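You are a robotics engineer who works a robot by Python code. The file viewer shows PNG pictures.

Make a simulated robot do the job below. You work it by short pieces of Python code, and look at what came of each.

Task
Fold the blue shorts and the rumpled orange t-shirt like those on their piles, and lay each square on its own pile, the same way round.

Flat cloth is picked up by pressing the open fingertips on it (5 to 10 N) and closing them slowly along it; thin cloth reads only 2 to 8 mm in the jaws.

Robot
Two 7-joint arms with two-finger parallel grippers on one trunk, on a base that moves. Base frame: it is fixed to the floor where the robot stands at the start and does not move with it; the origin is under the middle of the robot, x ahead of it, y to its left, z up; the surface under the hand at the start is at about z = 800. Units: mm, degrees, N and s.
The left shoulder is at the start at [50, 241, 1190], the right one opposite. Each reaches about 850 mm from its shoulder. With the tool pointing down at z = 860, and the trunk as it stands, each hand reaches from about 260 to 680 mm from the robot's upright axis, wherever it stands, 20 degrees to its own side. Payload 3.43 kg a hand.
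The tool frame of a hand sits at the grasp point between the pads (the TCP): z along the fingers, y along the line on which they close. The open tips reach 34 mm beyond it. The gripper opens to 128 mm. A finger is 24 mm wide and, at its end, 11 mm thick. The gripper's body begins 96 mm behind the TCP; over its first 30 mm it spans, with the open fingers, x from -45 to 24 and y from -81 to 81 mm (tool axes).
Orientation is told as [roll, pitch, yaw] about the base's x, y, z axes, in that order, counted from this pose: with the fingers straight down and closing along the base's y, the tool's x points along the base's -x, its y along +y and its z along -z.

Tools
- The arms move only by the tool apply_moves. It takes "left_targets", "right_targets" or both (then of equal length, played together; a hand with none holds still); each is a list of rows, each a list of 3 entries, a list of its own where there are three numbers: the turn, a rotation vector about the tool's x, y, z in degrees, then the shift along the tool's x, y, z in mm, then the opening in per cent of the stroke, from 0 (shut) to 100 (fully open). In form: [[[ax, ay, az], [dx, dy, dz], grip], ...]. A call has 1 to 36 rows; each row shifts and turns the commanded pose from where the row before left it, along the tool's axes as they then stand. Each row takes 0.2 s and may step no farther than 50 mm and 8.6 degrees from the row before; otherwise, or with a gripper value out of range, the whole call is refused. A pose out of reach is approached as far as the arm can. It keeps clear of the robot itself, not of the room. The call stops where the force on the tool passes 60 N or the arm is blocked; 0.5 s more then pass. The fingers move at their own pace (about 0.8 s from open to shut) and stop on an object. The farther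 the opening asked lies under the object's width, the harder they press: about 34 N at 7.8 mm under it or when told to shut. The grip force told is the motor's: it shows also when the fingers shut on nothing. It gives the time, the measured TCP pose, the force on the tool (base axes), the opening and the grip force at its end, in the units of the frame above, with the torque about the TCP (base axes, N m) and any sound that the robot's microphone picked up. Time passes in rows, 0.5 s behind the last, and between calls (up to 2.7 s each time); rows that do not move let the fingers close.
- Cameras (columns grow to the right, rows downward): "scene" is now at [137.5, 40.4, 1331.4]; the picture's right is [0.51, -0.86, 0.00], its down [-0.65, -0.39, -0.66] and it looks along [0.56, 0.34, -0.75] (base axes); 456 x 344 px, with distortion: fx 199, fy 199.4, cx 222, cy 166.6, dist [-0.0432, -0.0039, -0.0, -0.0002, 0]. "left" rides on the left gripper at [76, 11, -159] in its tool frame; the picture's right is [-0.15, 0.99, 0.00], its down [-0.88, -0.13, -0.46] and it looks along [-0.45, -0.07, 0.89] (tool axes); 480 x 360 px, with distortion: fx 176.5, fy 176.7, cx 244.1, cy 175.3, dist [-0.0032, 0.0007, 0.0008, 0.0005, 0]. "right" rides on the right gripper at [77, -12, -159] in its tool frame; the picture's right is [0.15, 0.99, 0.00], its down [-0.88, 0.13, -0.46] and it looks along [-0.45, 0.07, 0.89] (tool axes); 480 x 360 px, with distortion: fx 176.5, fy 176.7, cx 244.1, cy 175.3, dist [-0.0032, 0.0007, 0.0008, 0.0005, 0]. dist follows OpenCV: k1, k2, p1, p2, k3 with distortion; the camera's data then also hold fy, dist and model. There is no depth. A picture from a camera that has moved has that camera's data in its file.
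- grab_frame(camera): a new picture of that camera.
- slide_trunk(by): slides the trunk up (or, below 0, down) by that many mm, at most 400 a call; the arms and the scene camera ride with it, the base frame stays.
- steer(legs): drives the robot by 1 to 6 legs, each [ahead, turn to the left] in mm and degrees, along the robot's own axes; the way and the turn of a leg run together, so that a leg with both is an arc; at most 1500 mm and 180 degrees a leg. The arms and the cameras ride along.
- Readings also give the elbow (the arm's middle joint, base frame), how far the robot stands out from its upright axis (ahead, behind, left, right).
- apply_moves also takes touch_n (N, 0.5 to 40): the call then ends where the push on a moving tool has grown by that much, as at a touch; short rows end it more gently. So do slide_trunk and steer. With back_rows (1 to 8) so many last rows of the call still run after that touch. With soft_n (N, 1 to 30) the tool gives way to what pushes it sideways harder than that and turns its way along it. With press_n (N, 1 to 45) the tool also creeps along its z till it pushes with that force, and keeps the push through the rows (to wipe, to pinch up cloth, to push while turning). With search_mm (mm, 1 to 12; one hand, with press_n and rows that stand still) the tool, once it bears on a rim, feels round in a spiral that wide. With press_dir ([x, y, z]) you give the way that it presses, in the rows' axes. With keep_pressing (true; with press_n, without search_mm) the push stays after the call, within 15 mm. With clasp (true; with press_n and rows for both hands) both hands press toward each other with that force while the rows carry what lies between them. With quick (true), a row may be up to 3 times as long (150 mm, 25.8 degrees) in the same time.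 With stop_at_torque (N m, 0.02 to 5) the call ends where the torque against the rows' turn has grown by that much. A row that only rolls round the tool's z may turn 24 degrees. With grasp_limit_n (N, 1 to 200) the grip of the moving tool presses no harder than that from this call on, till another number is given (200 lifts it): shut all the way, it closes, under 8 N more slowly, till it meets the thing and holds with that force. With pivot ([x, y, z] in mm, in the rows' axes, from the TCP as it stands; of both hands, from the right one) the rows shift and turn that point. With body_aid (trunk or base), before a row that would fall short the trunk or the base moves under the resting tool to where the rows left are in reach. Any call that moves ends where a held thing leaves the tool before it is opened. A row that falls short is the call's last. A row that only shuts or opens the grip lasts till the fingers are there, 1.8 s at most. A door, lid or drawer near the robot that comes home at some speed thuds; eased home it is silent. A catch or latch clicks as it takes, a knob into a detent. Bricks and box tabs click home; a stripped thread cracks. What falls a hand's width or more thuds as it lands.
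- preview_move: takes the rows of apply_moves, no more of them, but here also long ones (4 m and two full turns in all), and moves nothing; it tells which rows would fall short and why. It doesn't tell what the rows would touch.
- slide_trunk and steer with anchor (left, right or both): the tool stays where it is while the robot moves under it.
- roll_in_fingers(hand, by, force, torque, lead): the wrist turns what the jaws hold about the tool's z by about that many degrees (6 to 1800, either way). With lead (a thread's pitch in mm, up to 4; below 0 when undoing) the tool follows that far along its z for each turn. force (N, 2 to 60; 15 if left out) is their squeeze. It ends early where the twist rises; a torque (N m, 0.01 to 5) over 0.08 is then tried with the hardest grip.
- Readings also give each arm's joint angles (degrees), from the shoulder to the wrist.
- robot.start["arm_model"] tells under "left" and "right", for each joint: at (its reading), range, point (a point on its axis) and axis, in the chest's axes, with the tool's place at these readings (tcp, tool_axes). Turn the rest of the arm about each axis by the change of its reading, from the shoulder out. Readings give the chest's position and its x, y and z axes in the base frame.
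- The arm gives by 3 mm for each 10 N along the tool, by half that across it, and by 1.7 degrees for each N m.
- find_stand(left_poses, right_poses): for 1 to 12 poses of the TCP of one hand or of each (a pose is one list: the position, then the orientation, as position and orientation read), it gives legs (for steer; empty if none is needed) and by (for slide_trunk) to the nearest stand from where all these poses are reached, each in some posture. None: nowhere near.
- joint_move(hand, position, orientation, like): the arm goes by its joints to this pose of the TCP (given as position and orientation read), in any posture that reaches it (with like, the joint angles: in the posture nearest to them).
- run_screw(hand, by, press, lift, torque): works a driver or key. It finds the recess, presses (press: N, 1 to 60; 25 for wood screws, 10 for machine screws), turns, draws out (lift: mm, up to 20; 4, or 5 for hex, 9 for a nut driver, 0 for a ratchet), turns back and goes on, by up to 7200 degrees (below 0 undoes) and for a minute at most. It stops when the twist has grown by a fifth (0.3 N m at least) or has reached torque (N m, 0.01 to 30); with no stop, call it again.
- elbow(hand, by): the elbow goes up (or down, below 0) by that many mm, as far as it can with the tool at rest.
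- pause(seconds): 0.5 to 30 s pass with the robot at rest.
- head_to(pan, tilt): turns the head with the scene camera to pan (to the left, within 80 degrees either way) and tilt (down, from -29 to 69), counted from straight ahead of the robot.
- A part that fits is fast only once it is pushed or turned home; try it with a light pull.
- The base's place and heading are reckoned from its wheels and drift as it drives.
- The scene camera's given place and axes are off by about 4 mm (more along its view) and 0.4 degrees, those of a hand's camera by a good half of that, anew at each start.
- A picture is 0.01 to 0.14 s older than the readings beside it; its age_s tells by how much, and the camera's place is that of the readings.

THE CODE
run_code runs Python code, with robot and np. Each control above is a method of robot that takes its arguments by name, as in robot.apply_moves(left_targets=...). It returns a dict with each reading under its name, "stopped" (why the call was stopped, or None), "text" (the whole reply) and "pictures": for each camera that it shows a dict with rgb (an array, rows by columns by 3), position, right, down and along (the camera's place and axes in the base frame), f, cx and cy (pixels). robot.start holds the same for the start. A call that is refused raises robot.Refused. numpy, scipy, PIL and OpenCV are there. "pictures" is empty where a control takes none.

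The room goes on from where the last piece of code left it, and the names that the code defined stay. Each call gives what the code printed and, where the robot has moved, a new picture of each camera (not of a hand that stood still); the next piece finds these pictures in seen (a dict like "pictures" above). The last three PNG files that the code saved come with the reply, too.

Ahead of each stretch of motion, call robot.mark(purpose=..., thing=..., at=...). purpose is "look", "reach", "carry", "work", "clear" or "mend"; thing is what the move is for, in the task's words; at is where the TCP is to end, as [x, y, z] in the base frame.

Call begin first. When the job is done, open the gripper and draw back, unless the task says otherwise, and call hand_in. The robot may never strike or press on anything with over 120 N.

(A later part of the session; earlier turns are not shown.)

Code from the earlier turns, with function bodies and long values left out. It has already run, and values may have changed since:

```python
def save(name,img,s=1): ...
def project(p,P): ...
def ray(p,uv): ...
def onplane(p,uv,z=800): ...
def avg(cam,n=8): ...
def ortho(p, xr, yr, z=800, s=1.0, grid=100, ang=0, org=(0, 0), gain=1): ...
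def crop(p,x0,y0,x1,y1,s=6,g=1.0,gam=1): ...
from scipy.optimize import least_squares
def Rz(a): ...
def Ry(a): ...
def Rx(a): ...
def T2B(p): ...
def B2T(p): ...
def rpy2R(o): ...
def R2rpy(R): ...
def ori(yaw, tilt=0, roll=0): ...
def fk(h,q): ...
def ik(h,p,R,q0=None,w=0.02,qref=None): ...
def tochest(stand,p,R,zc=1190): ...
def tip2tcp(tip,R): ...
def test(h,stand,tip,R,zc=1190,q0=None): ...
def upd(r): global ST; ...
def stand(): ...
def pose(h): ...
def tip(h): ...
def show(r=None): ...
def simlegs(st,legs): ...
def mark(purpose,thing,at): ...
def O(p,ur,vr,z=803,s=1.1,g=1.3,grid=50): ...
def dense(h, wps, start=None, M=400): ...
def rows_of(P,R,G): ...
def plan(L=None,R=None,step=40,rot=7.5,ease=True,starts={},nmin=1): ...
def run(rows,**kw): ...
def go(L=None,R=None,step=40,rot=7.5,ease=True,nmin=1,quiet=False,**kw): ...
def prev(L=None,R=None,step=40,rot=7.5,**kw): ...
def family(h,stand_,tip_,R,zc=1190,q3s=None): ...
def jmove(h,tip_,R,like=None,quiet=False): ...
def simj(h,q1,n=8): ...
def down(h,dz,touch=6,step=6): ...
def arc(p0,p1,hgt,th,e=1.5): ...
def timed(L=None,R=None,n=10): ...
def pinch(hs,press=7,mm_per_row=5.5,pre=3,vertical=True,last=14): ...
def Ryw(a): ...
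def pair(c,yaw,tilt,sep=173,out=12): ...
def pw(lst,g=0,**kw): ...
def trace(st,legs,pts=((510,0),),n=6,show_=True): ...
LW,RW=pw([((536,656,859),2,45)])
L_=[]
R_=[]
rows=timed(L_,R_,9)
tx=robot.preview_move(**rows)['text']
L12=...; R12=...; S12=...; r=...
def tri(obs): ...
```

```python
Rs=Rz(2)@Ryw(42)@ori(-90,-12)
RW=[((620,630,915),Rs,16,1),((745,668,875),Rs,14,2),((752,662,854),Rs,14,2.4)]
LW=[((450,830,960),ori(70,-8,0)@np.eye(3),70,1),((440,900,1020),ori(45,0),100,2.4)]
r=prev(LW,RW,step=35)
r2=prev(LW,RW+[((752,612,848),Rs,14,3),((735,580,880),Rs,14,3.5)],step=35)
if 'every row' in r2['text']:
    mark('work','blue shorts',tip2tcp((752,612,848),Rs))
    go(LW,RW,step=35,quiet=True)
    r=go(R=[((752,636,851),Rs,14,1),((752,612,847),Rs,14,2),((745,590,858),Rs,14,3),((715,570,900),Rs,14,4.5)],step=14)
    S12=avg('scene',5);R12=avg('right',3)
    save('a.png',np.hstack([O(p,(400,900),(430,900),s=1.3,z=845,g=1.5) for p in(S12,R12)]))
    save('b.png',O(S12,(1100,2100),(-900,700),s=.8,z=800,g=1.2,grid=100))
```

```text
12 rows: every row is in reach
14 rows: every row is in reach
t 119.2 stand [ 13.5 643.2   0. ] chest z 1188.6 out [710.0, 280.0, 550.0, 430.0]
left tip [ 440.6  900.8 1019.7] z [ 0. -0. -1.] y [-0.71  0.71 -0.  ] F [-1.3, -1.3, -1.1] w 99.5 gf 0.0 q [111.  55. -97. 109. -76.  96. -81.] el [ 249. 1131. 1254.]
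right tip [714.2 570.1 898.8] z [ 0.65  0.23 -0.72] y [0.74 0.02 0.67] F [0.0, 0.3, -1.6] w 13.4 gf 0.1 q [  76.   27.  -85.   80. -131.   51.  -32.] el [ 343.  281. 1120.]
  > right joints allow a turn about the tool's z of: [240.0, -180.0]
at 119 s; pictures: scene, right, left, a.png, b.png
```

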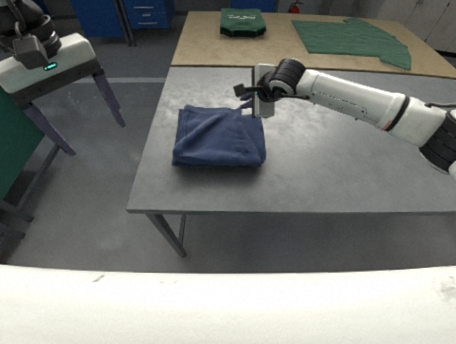

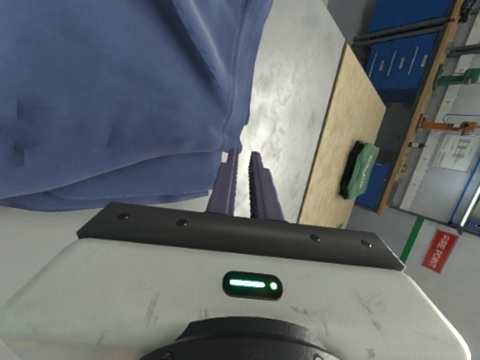

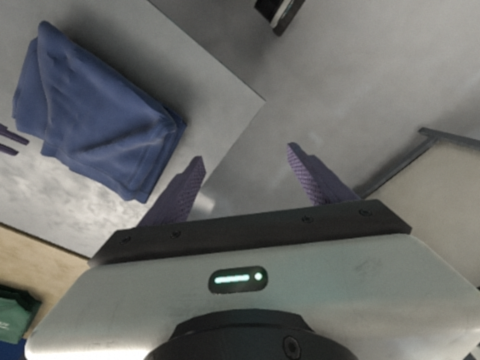

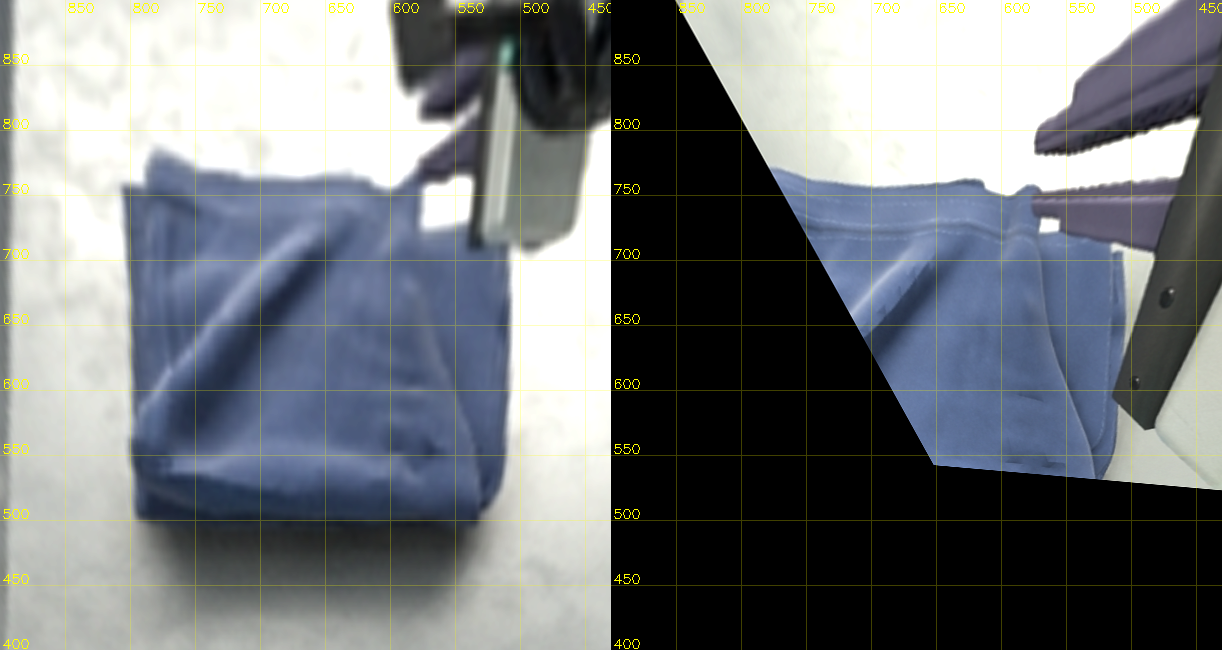

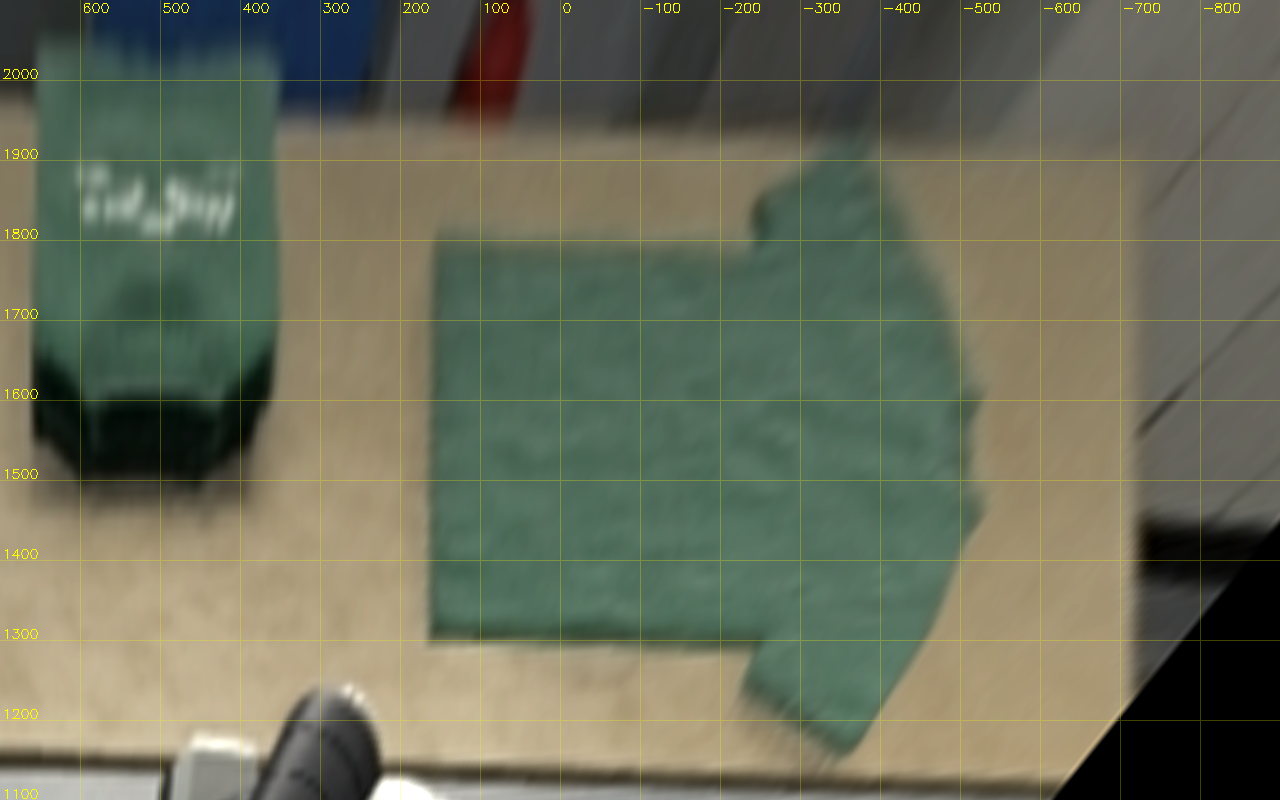

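```python
L12=avg('left',10);R12=avg('right',10);S12=avg('scene',10)
save('a.png',np.hstack([O(p,(450,850),(470,870),s=1.7,z=843,g=1.9) for p in(L12,R12)]))
save('b.png',crop(L12,0,10,200,215,5,2.0))
save('c.png',np.rot90(crop(R12,0,0,300,220,4,1.8),1).copy())
print(tri([(S12,(785,785),845),(L12,(785,785),845)]))
```

```text
(array([785., 785., 845.]), array([0., 0.]))
at 119 s; pictures: a.png, b.png, c.png
```

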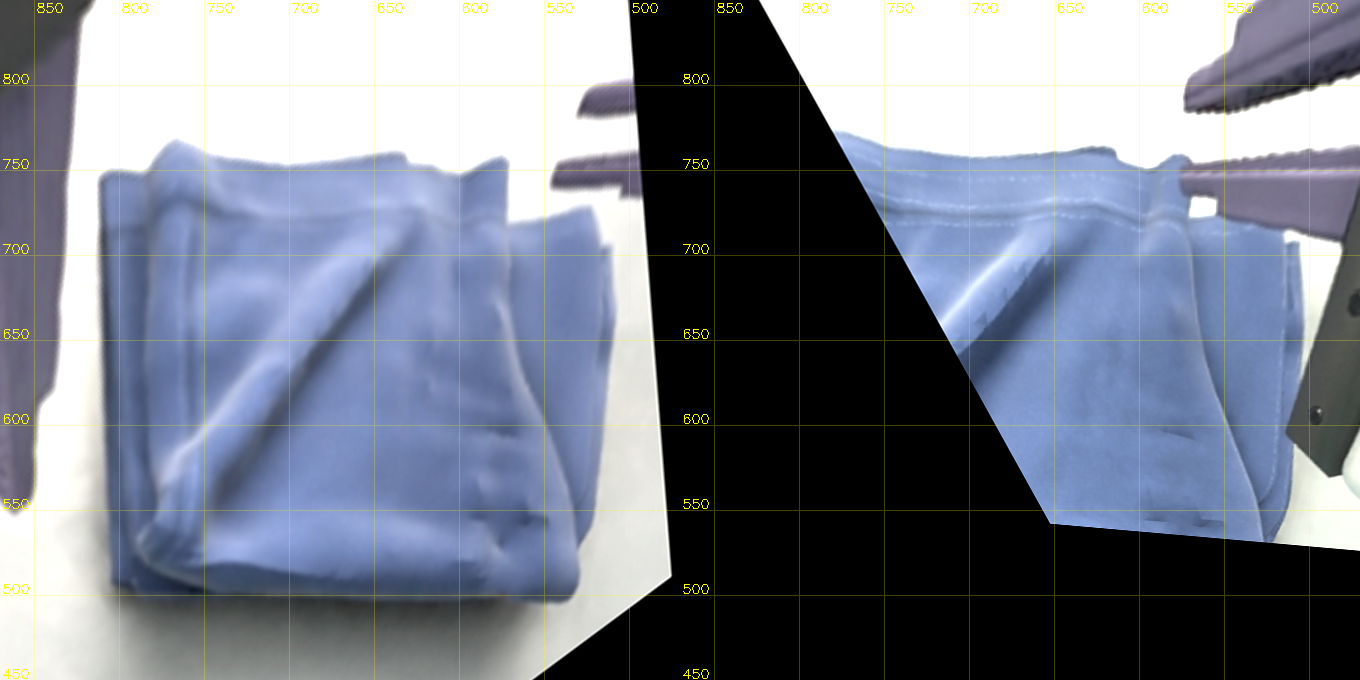

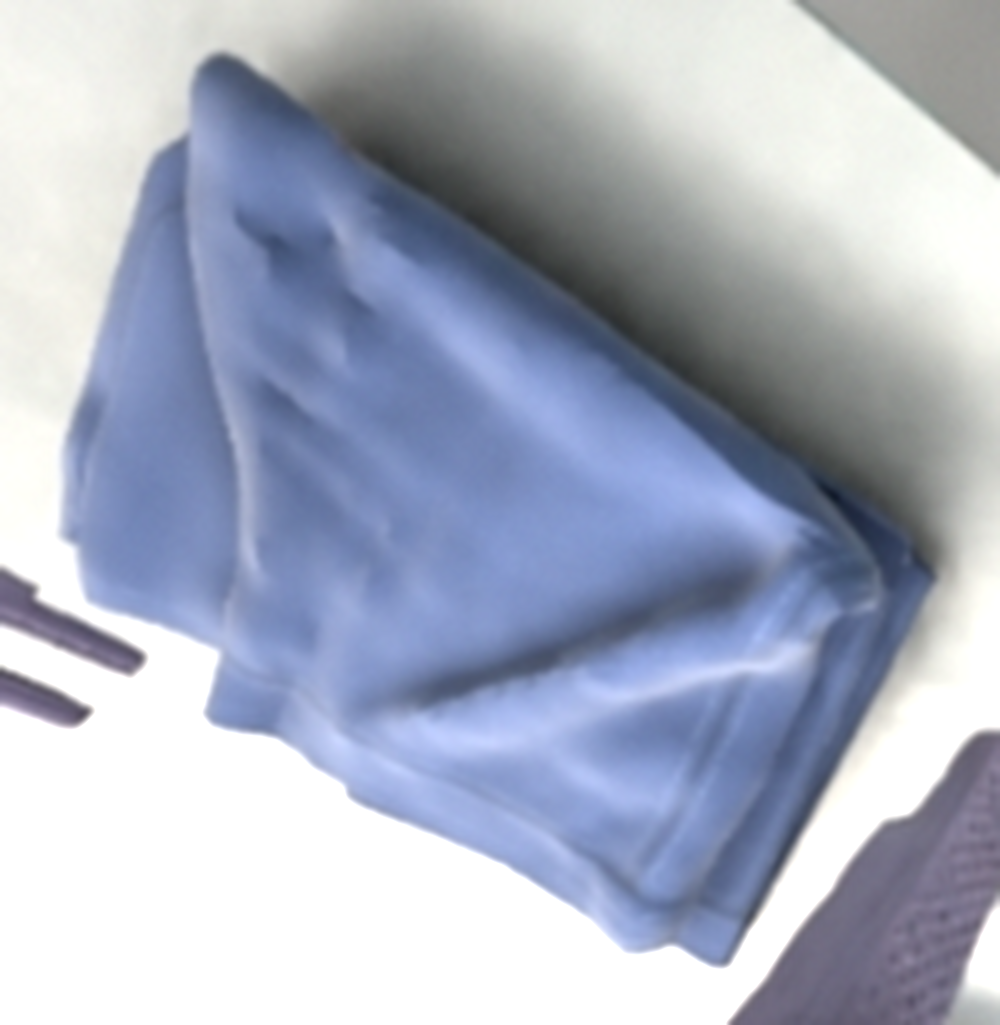

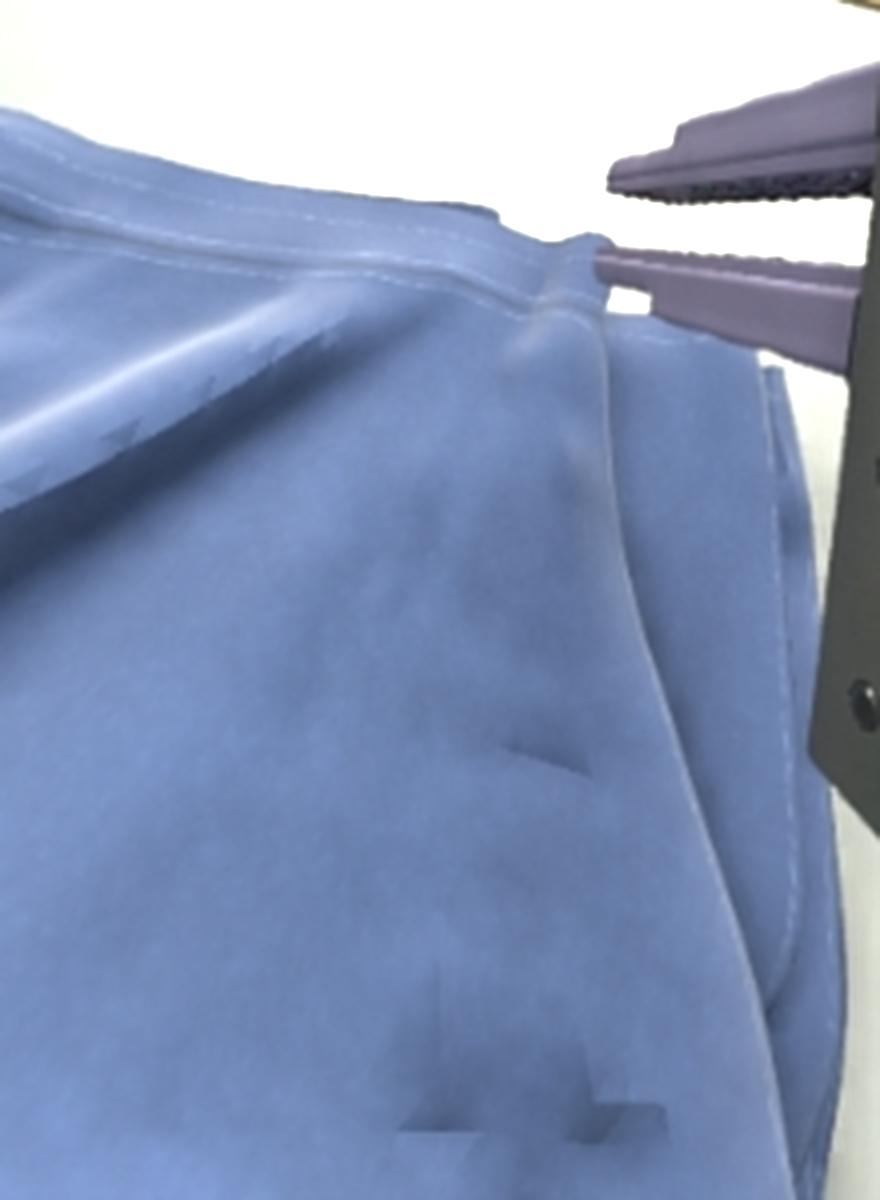

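```python
Rs=Rz(2)@Ryw(42)@ori(-90,-24)
RW=[((728,660,895),Rs,14,1),((744,712,872),Rs,14,1.8),((746,715,847),Rs,14,2.2)]
r2=prev(None,RW+[((745,752,847),Rs,14,3),((735,750,890),Rs,14,3.5)],step=35)
if 'every row' in r2['text']:
    mark('mend','blue shorts',tip2tcp((745,752,847),Rs))
    go(R=RW,step=28,quiet=True)
    r=go(R=[((746,751,847),Rs,14,1)],step=9)
    S12=avg('scene',5);L12=avg('left',5)
    save('a.png',np.hstack([O(p,(450,850),(470,870),s=1.7,z=843,g=1.9) for p in(L12,S12)]))
```

```text
9 rows: every row is in reach
t 122.6 stand [ 13.4 643.1   0. ] chest z 1188.7 out [750.0, 280.0, 550.0, 300.0]
left tip [ 439.   900.  1020.5] z [ 0. -0. -1.] y [-0.71  0.71 -0.  ] F [-0.5, 1.3, -0.2] w 99.5 gf 0.1 q [111.  55. -97. 109. -76.  96. -81.] el [ 249. 1131. 1254.]
right tip [749.  745.7 851. ] z [ 0.6   0.42 -0.68] y [0.74 0.03 0.68] F [1.5, -9.9, 15.4] w 11.9 gf 0.0 q [  71.   -4.  -84.   38. -119.   33.  -52.] el [ 359.  447. 1091.]
  > right joints allow a turn about the tool's z of: [240.0, -120.0]
at 124 s; pictures: scene, right, a.png
```

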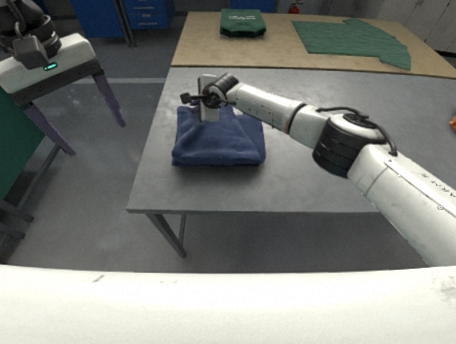

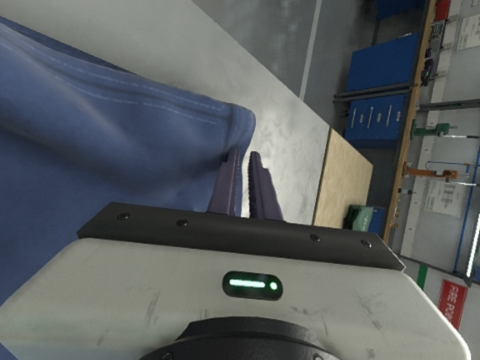

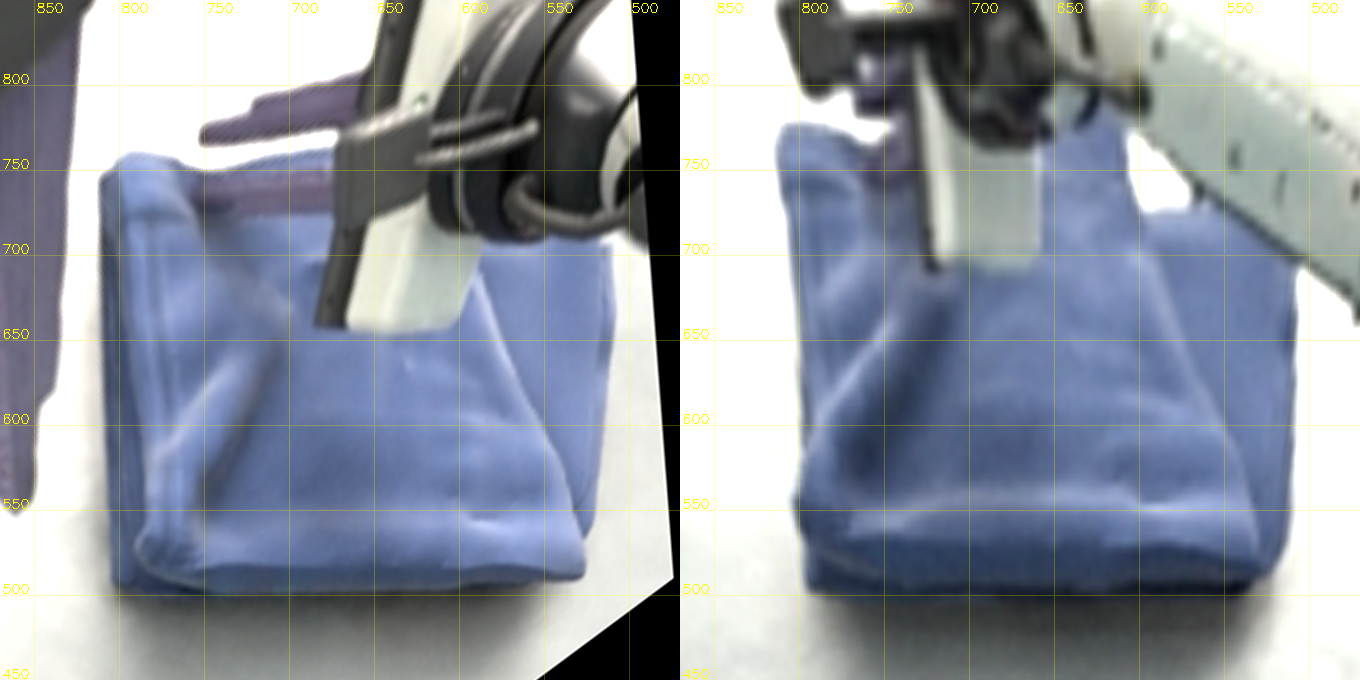

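```python
mark('clear','blue shorts',(450,385,1054))
r=go(R=[((744,742,875),Rs,14,.5),((660,660,960),Rz(2)@Ryw(30)@ori(-80,-15),50,2),((450,385,1020),ori(-45,0),100,5)],step=40)
S12=avg('scene',8);L12=avg('left',8)
save('a.png',np.hstack([O(p,(450,850),(470,870),s=1.7,z=843,g=1.9) for p in(L12,S12)]))
save('b.png',crop(S12,160,90,280,180,9,2.0))
```

```text
t 127.2 stand [ 13.5 643.2   0. ] chest z 1188.6 out [500.0, 280.0, 550.0, 550.0]
left tip [ 440.5  901.  1019.6] z [ 0. -0. -1.] y [-0.71  0.71 -0.  ] F [0.2, -0.5, 0.1] w 99.5 gf 0.1 q [111.  55. -97. 109. -76.  96. -81.] el [ 249. 1131. 1254.]
right tip [ 451.8  386.8 1013.5] z [-0.01  0.01 -1.  ] y [ 0.7   0.71 -0.  ] F [-0.5, 0.0, -0.7] w 100.3 gf 0.0 q [ 94.  54. -78. 106. -82. 104. -82.] el [ 264.  166. 1207.]
  > right joints allow a turn about the tool's z of: [250.0, -90.0]
at 127 s; pictures: scene, right, a.png, b.png
```

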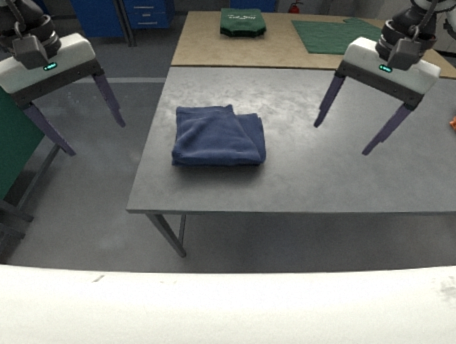

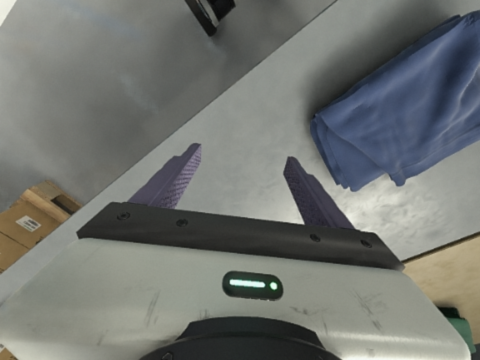

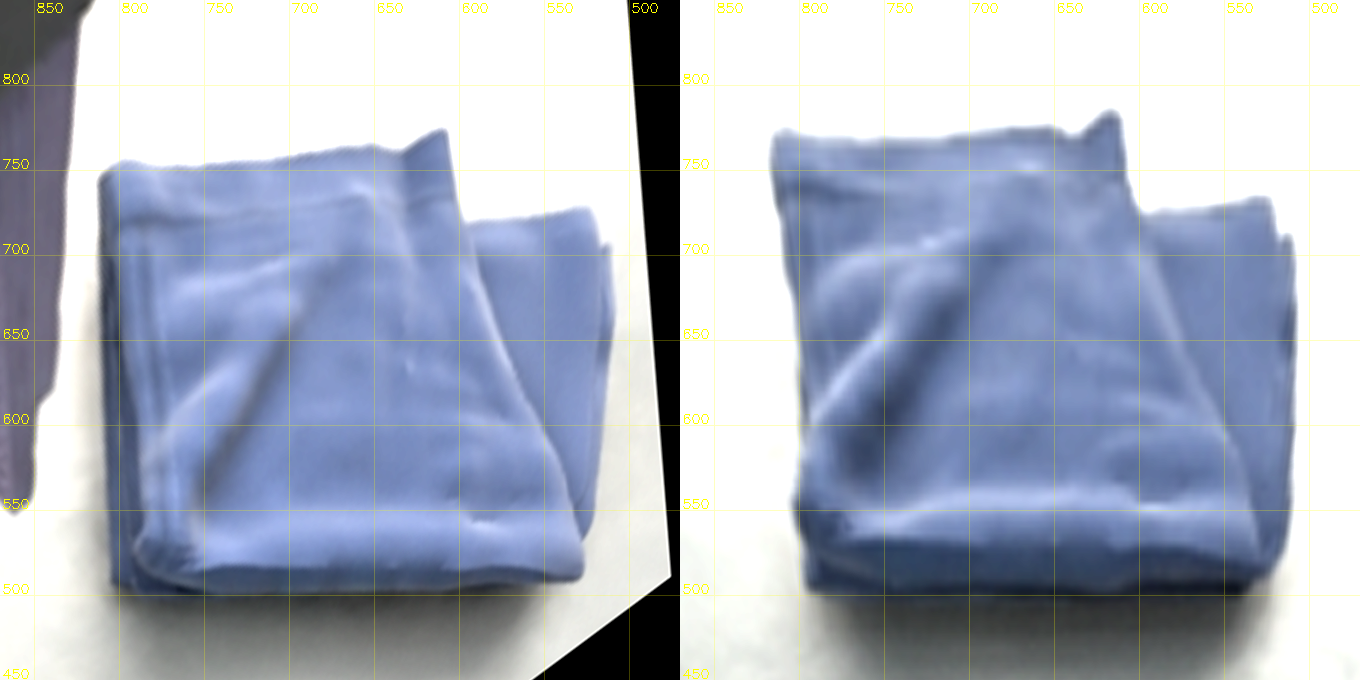

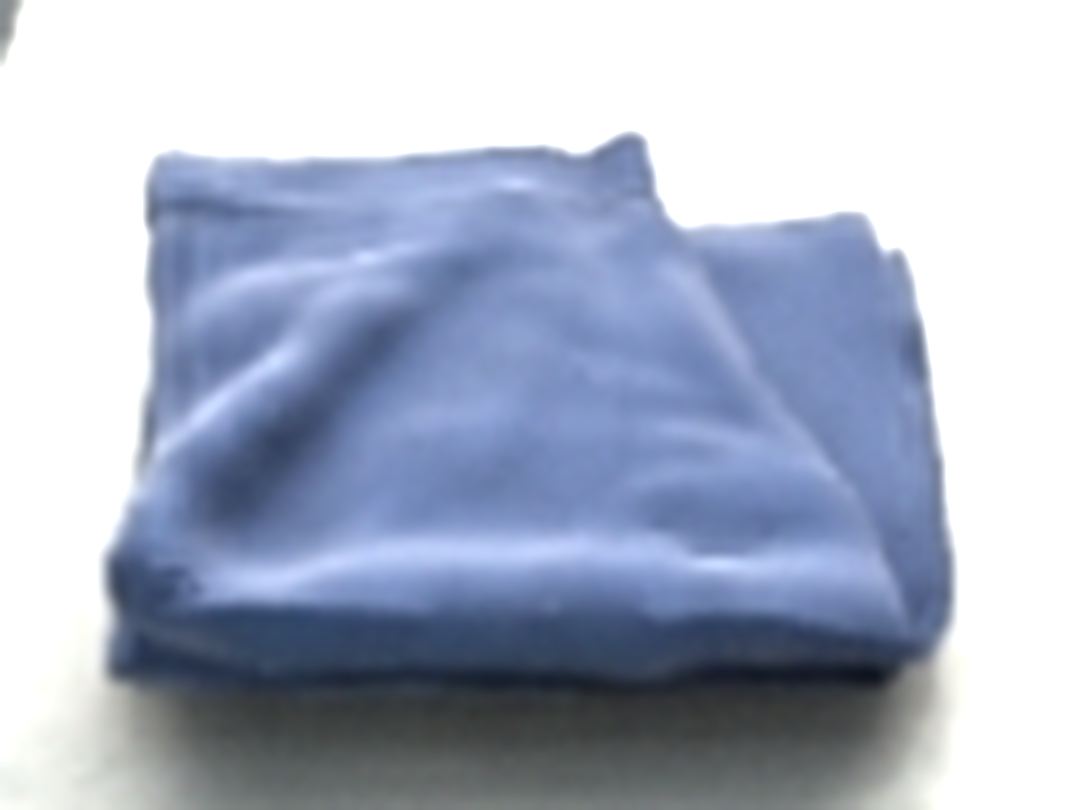

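```python
goal=np.array([165,-170,0])
s=least_squares(lambda x:simlegs(stand(),[[30,x[0]],[x[1],0],[170,x[2]]])-goal,[-85,650,85])
legs=[[30,float(s.x[0])],[float(s.x[1]),0],[170,float(s.x[2])]]; print(legs)
print(trace(stand(),legs,n=4,show_=False))
mark('reach','orange t-shirt',(710,-390,880))
r=upd(robot.steer(legs=legs)); show(r)
S13=avg('scene',12);R13=avg('right',8)
save('a.png',O(S13,(330,1170),(-1080,300),s=1,z=803,g=1.2))
save('b.png',O(R13,(330,1170),(-1080,300),s=1,z=803,g=1.2))
```

```text
[[30, -88.19535447293845], [687.7205963683873, 0], [170, 88.19535447293845]]
281.07367482935433
t 138.4 stand [ 204.1 -172.7   -1.3] chest z 1185.2 out [500.0, 280.0, 550.0, 550.0]
left tip [ 630.5   75.3 1019.8] z [-0. -0. -1.] y [-0.69  0.72  0.  ] F [-1.9, -1.3, 1.6] w 99.5 gf 0.0 q [111.  55. -96. 109. -75.  96. -81.] el [ 444.  308. 1252.]
right tip [ 631.6 -438.4 1013. ] z [-0.02  0.01 -1.  ] y [ 0.72  0.7  -0.01] F [0.1, -0.4, -0.8] w 100.3 gf 0.0 q [ 96.  54. -80. 105. -81. 104. -82.] el [ 439. -656. 1211.]
at 138 s; pictures: scene, right, left, a.png, b.png
```

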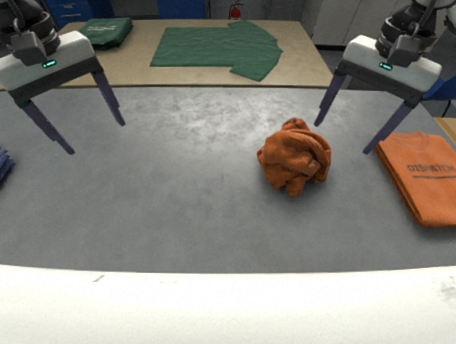

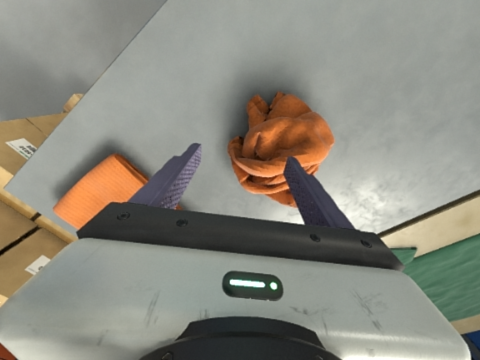

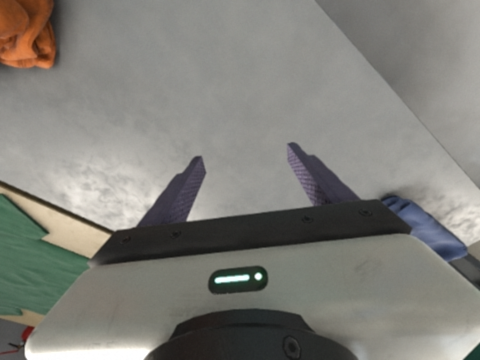

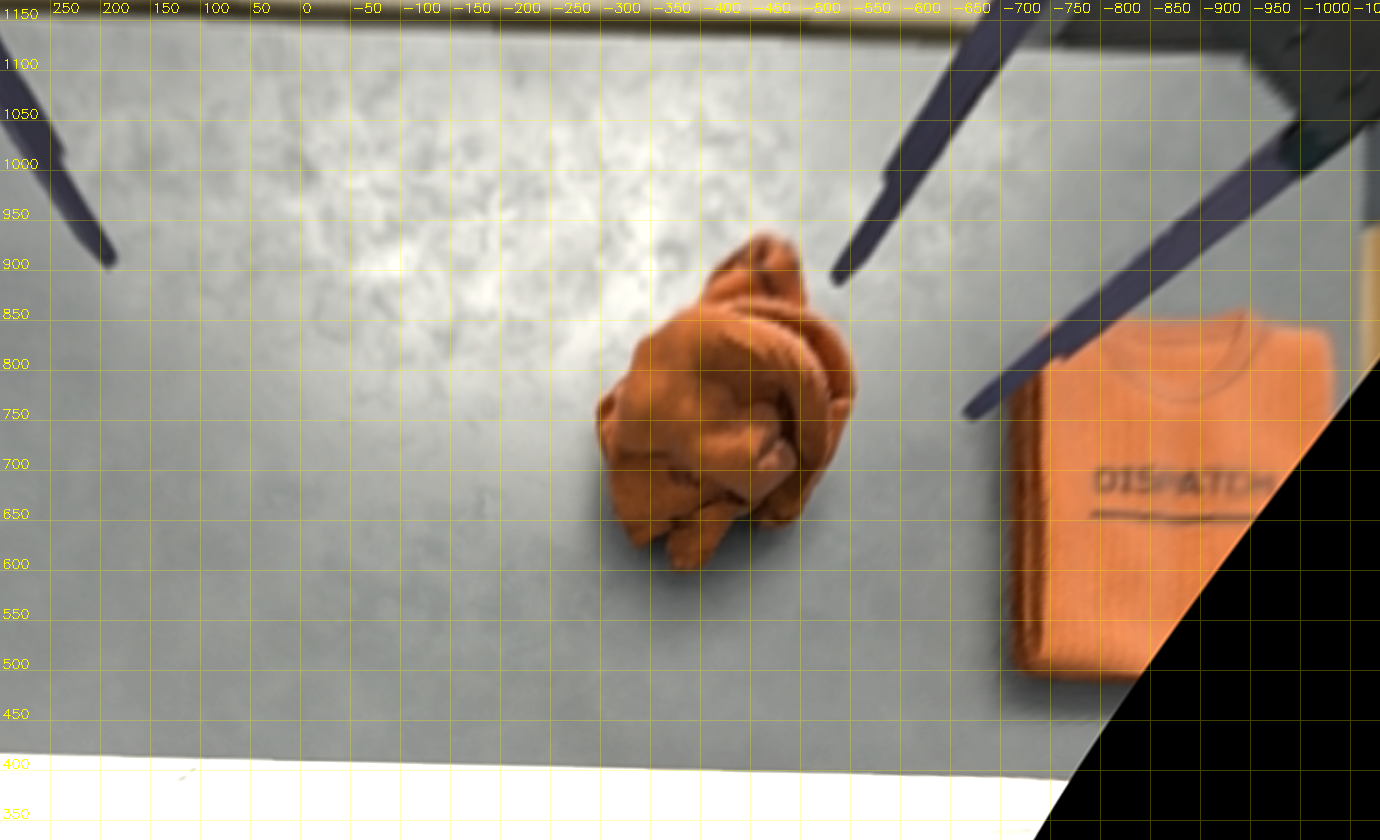

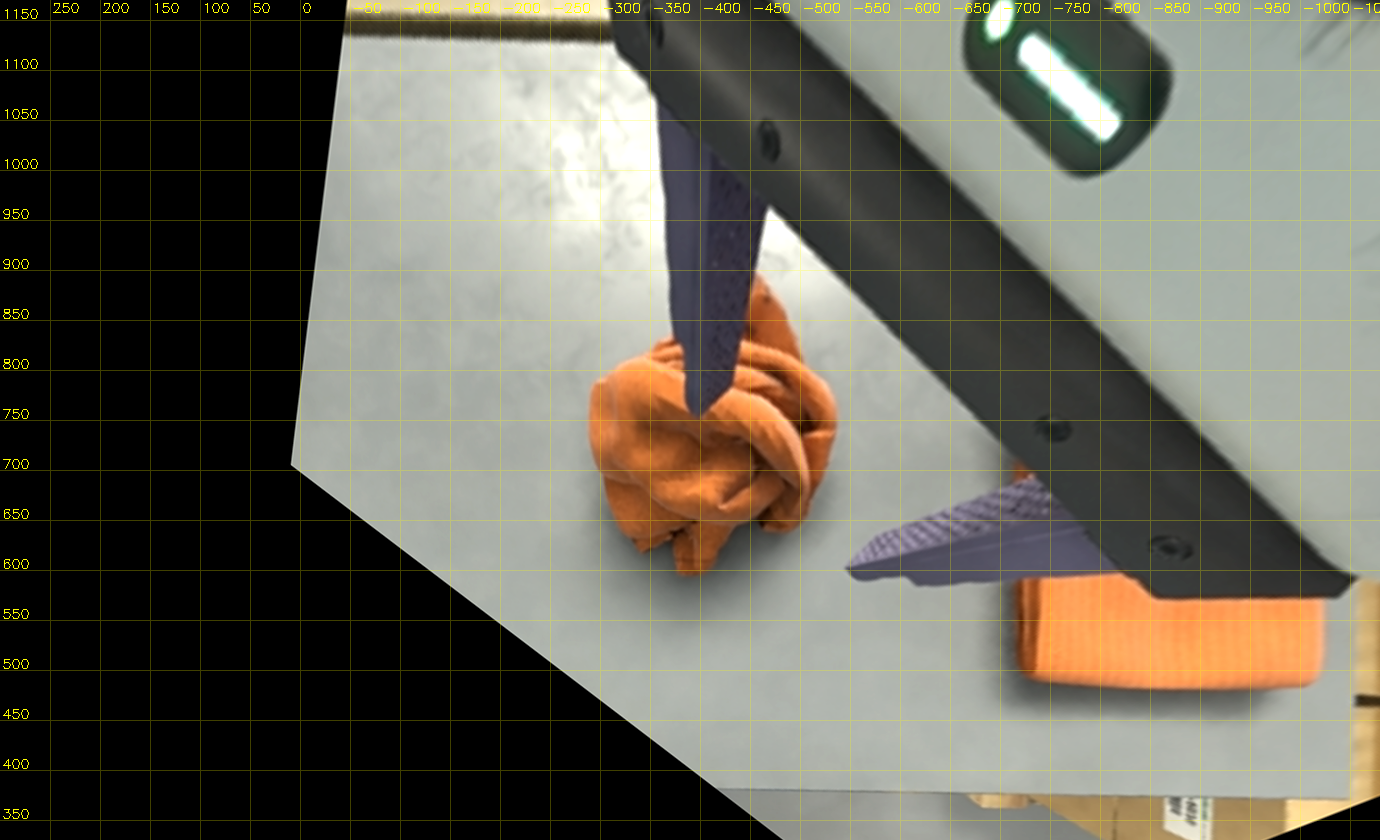

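```python
S13=avg('scene',30);R13=avg('right',30);L13=avg('left',20)
save('a.png',crop(R13,220,85,345,215,8,1.4))
save('b.png',np.hstack([crop(S13,250,110,340,205,9,1.5),crop(L13,0,0,60,95,9,1.5)]))
save('c.png',np.hstack([O(p,(450,880),(-1030,-660),s=1.8,z=835,g=1.1) for p in(S13,R13)]))
```

```text
at 138 s; pictures: a.png, b.png, c.png
```

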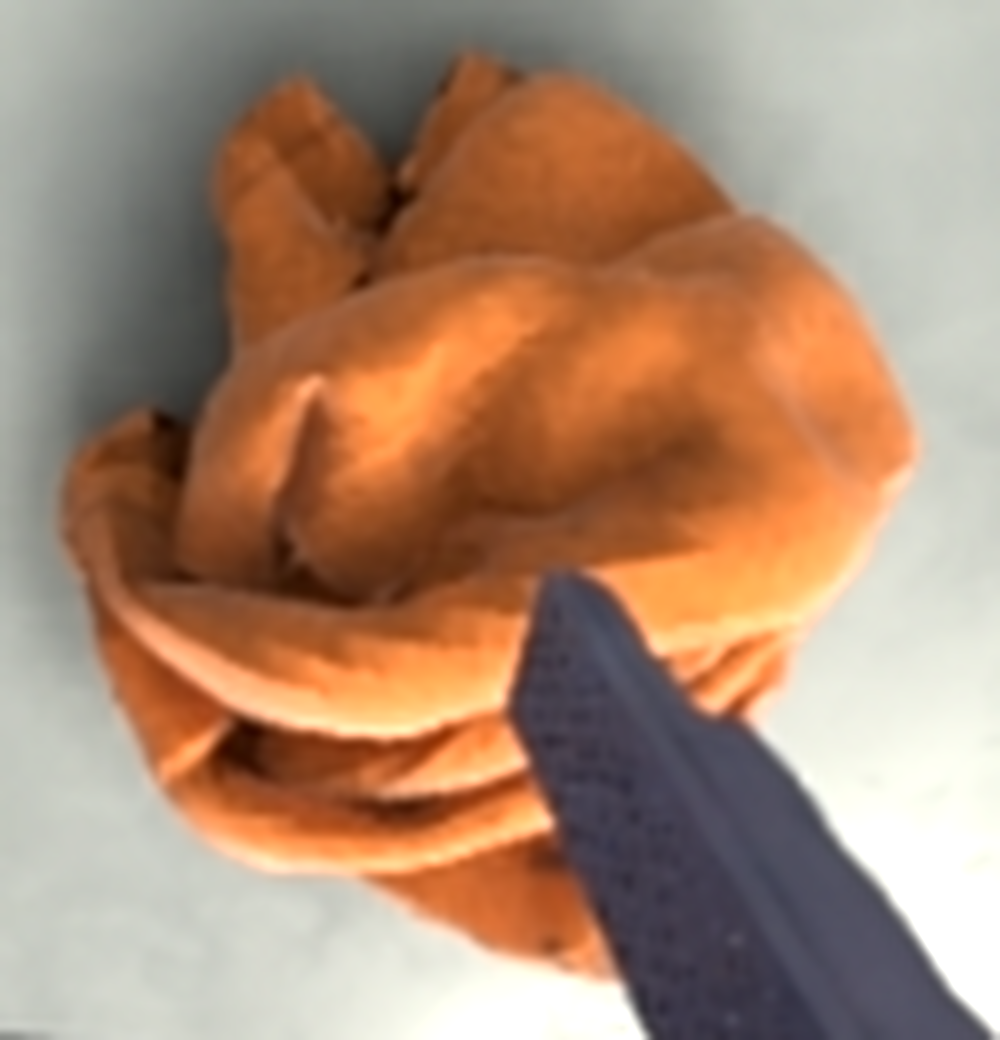

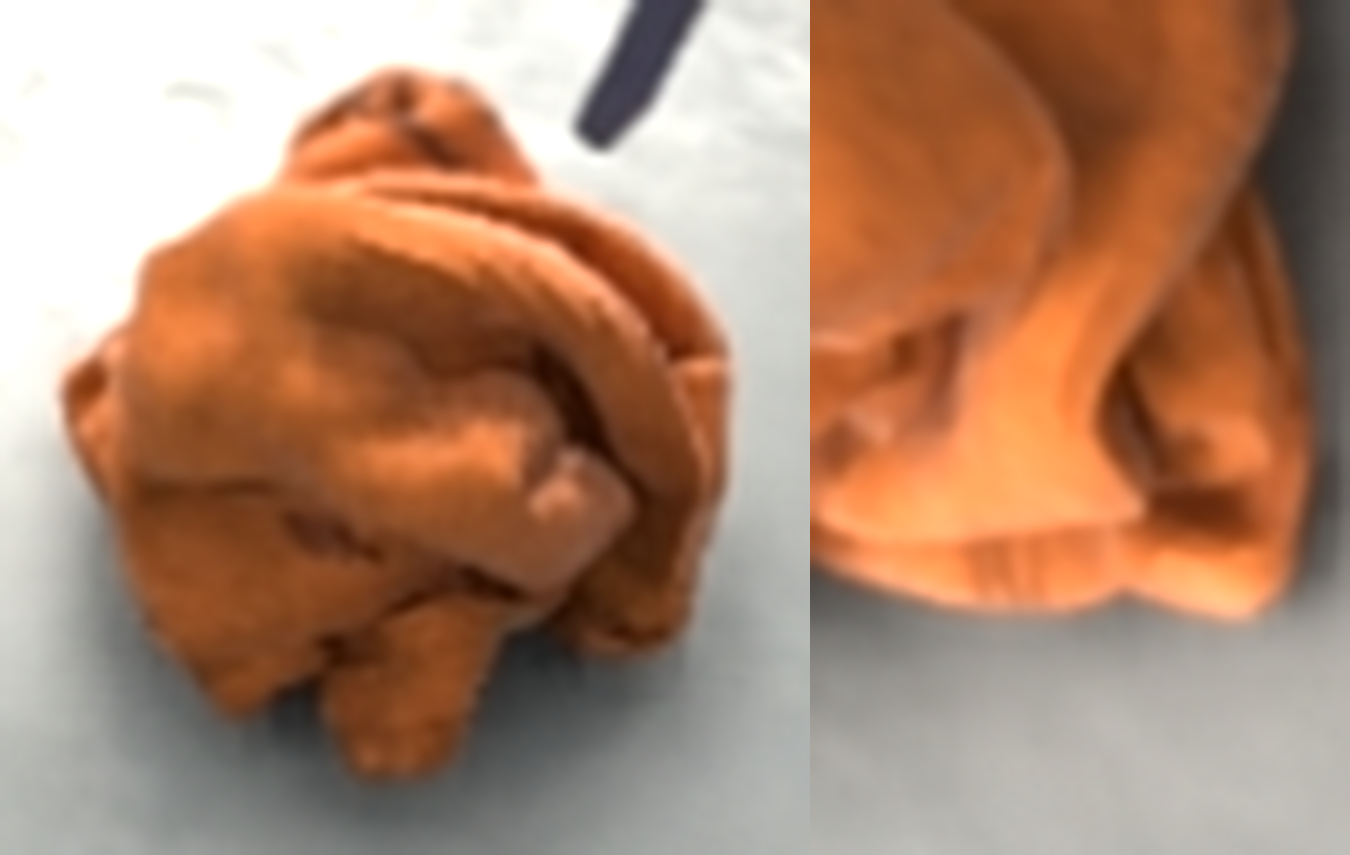

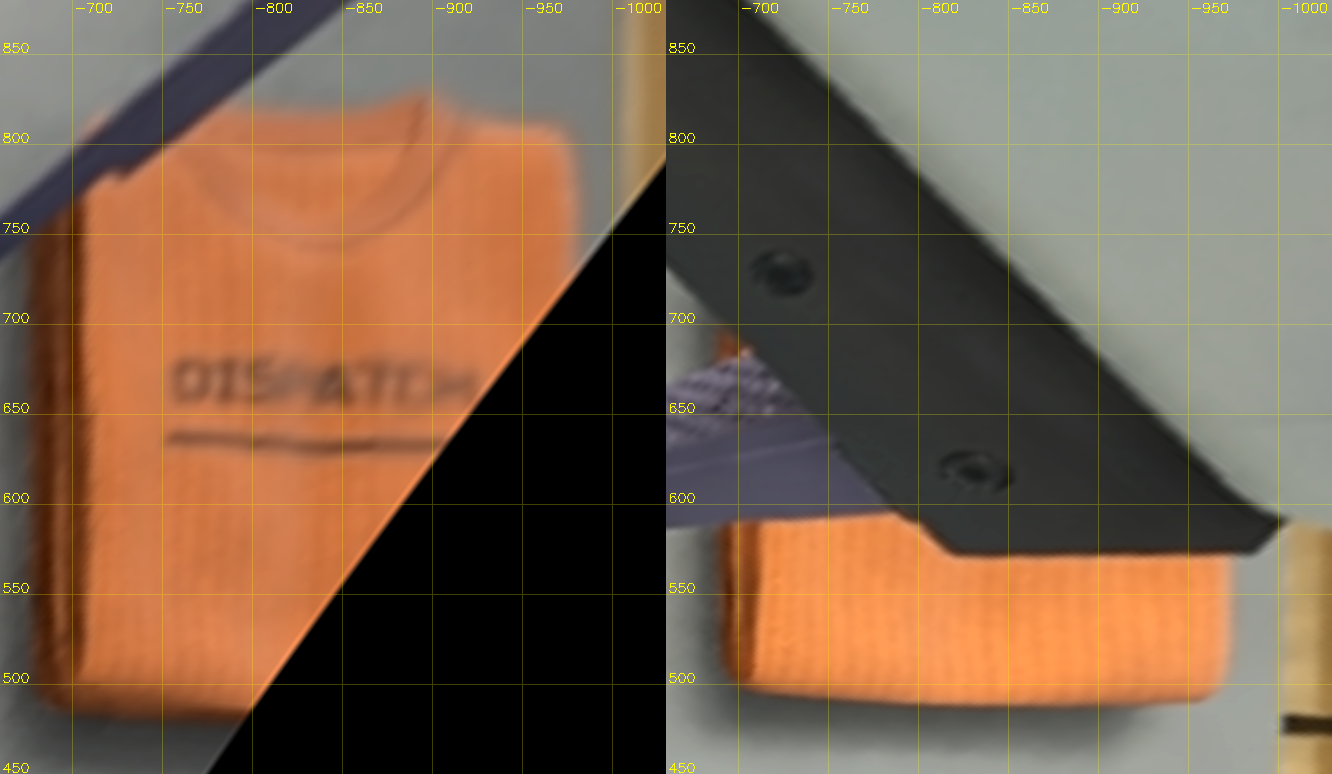

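```python
print(tri([(S13,(603,-383),803),(R13,(596,-388),803)]))
RW=[((610,-390,900),ori(-10,0),75,1),((610,-387,805),ori(0,0),75,2),((630,-360,1100),ori(10,30),0,4),((650,-300,1400),ori(20,70),0,6),((660,-250,1690),ori(30,100),0,8)]
r=prev(None,RW,step=48,rot=8)
```

```text
(array([ 598.7, -385. ,  805.6]), array([4.2, 4.2]))
26 rows: every row is in reach
at 138 s; pictures: scene
```

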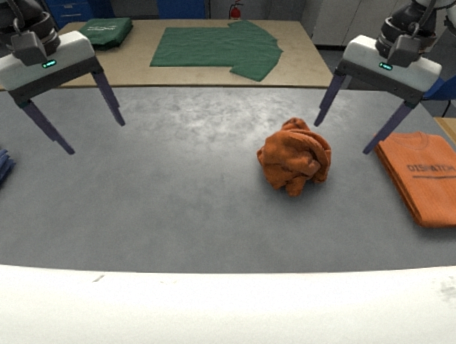

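```python
mark('reach','orange t-shirt',(612,-387,838))
r=go(R=[((612,-400,935),ori(-20,0),85,1),((605,-388,868),ori(0,0),80,2)],step=30)
R14=avg('right',12)
save('a.png',crop(R14,150,90,350,230,6,1.5))
save('b.png',O(R14,(540,720),(-480,-280),s=5,z=815,g=1.5))
```

```text
t 140.6 stand [ 204.2 -172.8   -1.3] chest z 1185.2 out [490.0, 280.0, 550.0, 530.0]
left tip [ 630.7   75.9 1019.6] z [-0. -0. -1.] y [-0.69  0.72  0.  ] F [-2.0, -2.0, 1.0] w 99.5 gf 0.0 q [111.  55. -96. 109. -75.  96. -81.] el [ 444.  308. 1252.]
right tip [ 605.3 -388.   867.2] z [-0. -0. -1.] y [ 0.  1. -0.] F [-0.9, -1.8, -0.6] w 79.2 gf 0.0 q [  80.   51.  -88.  115.  -98.   88. -117.] el [ 451. -645. 1151.]
  > right joints allow a turn about the tool's z of: [290.0, -50.0]
at 141 s; pictures: scene, right, a.png, b.png
```

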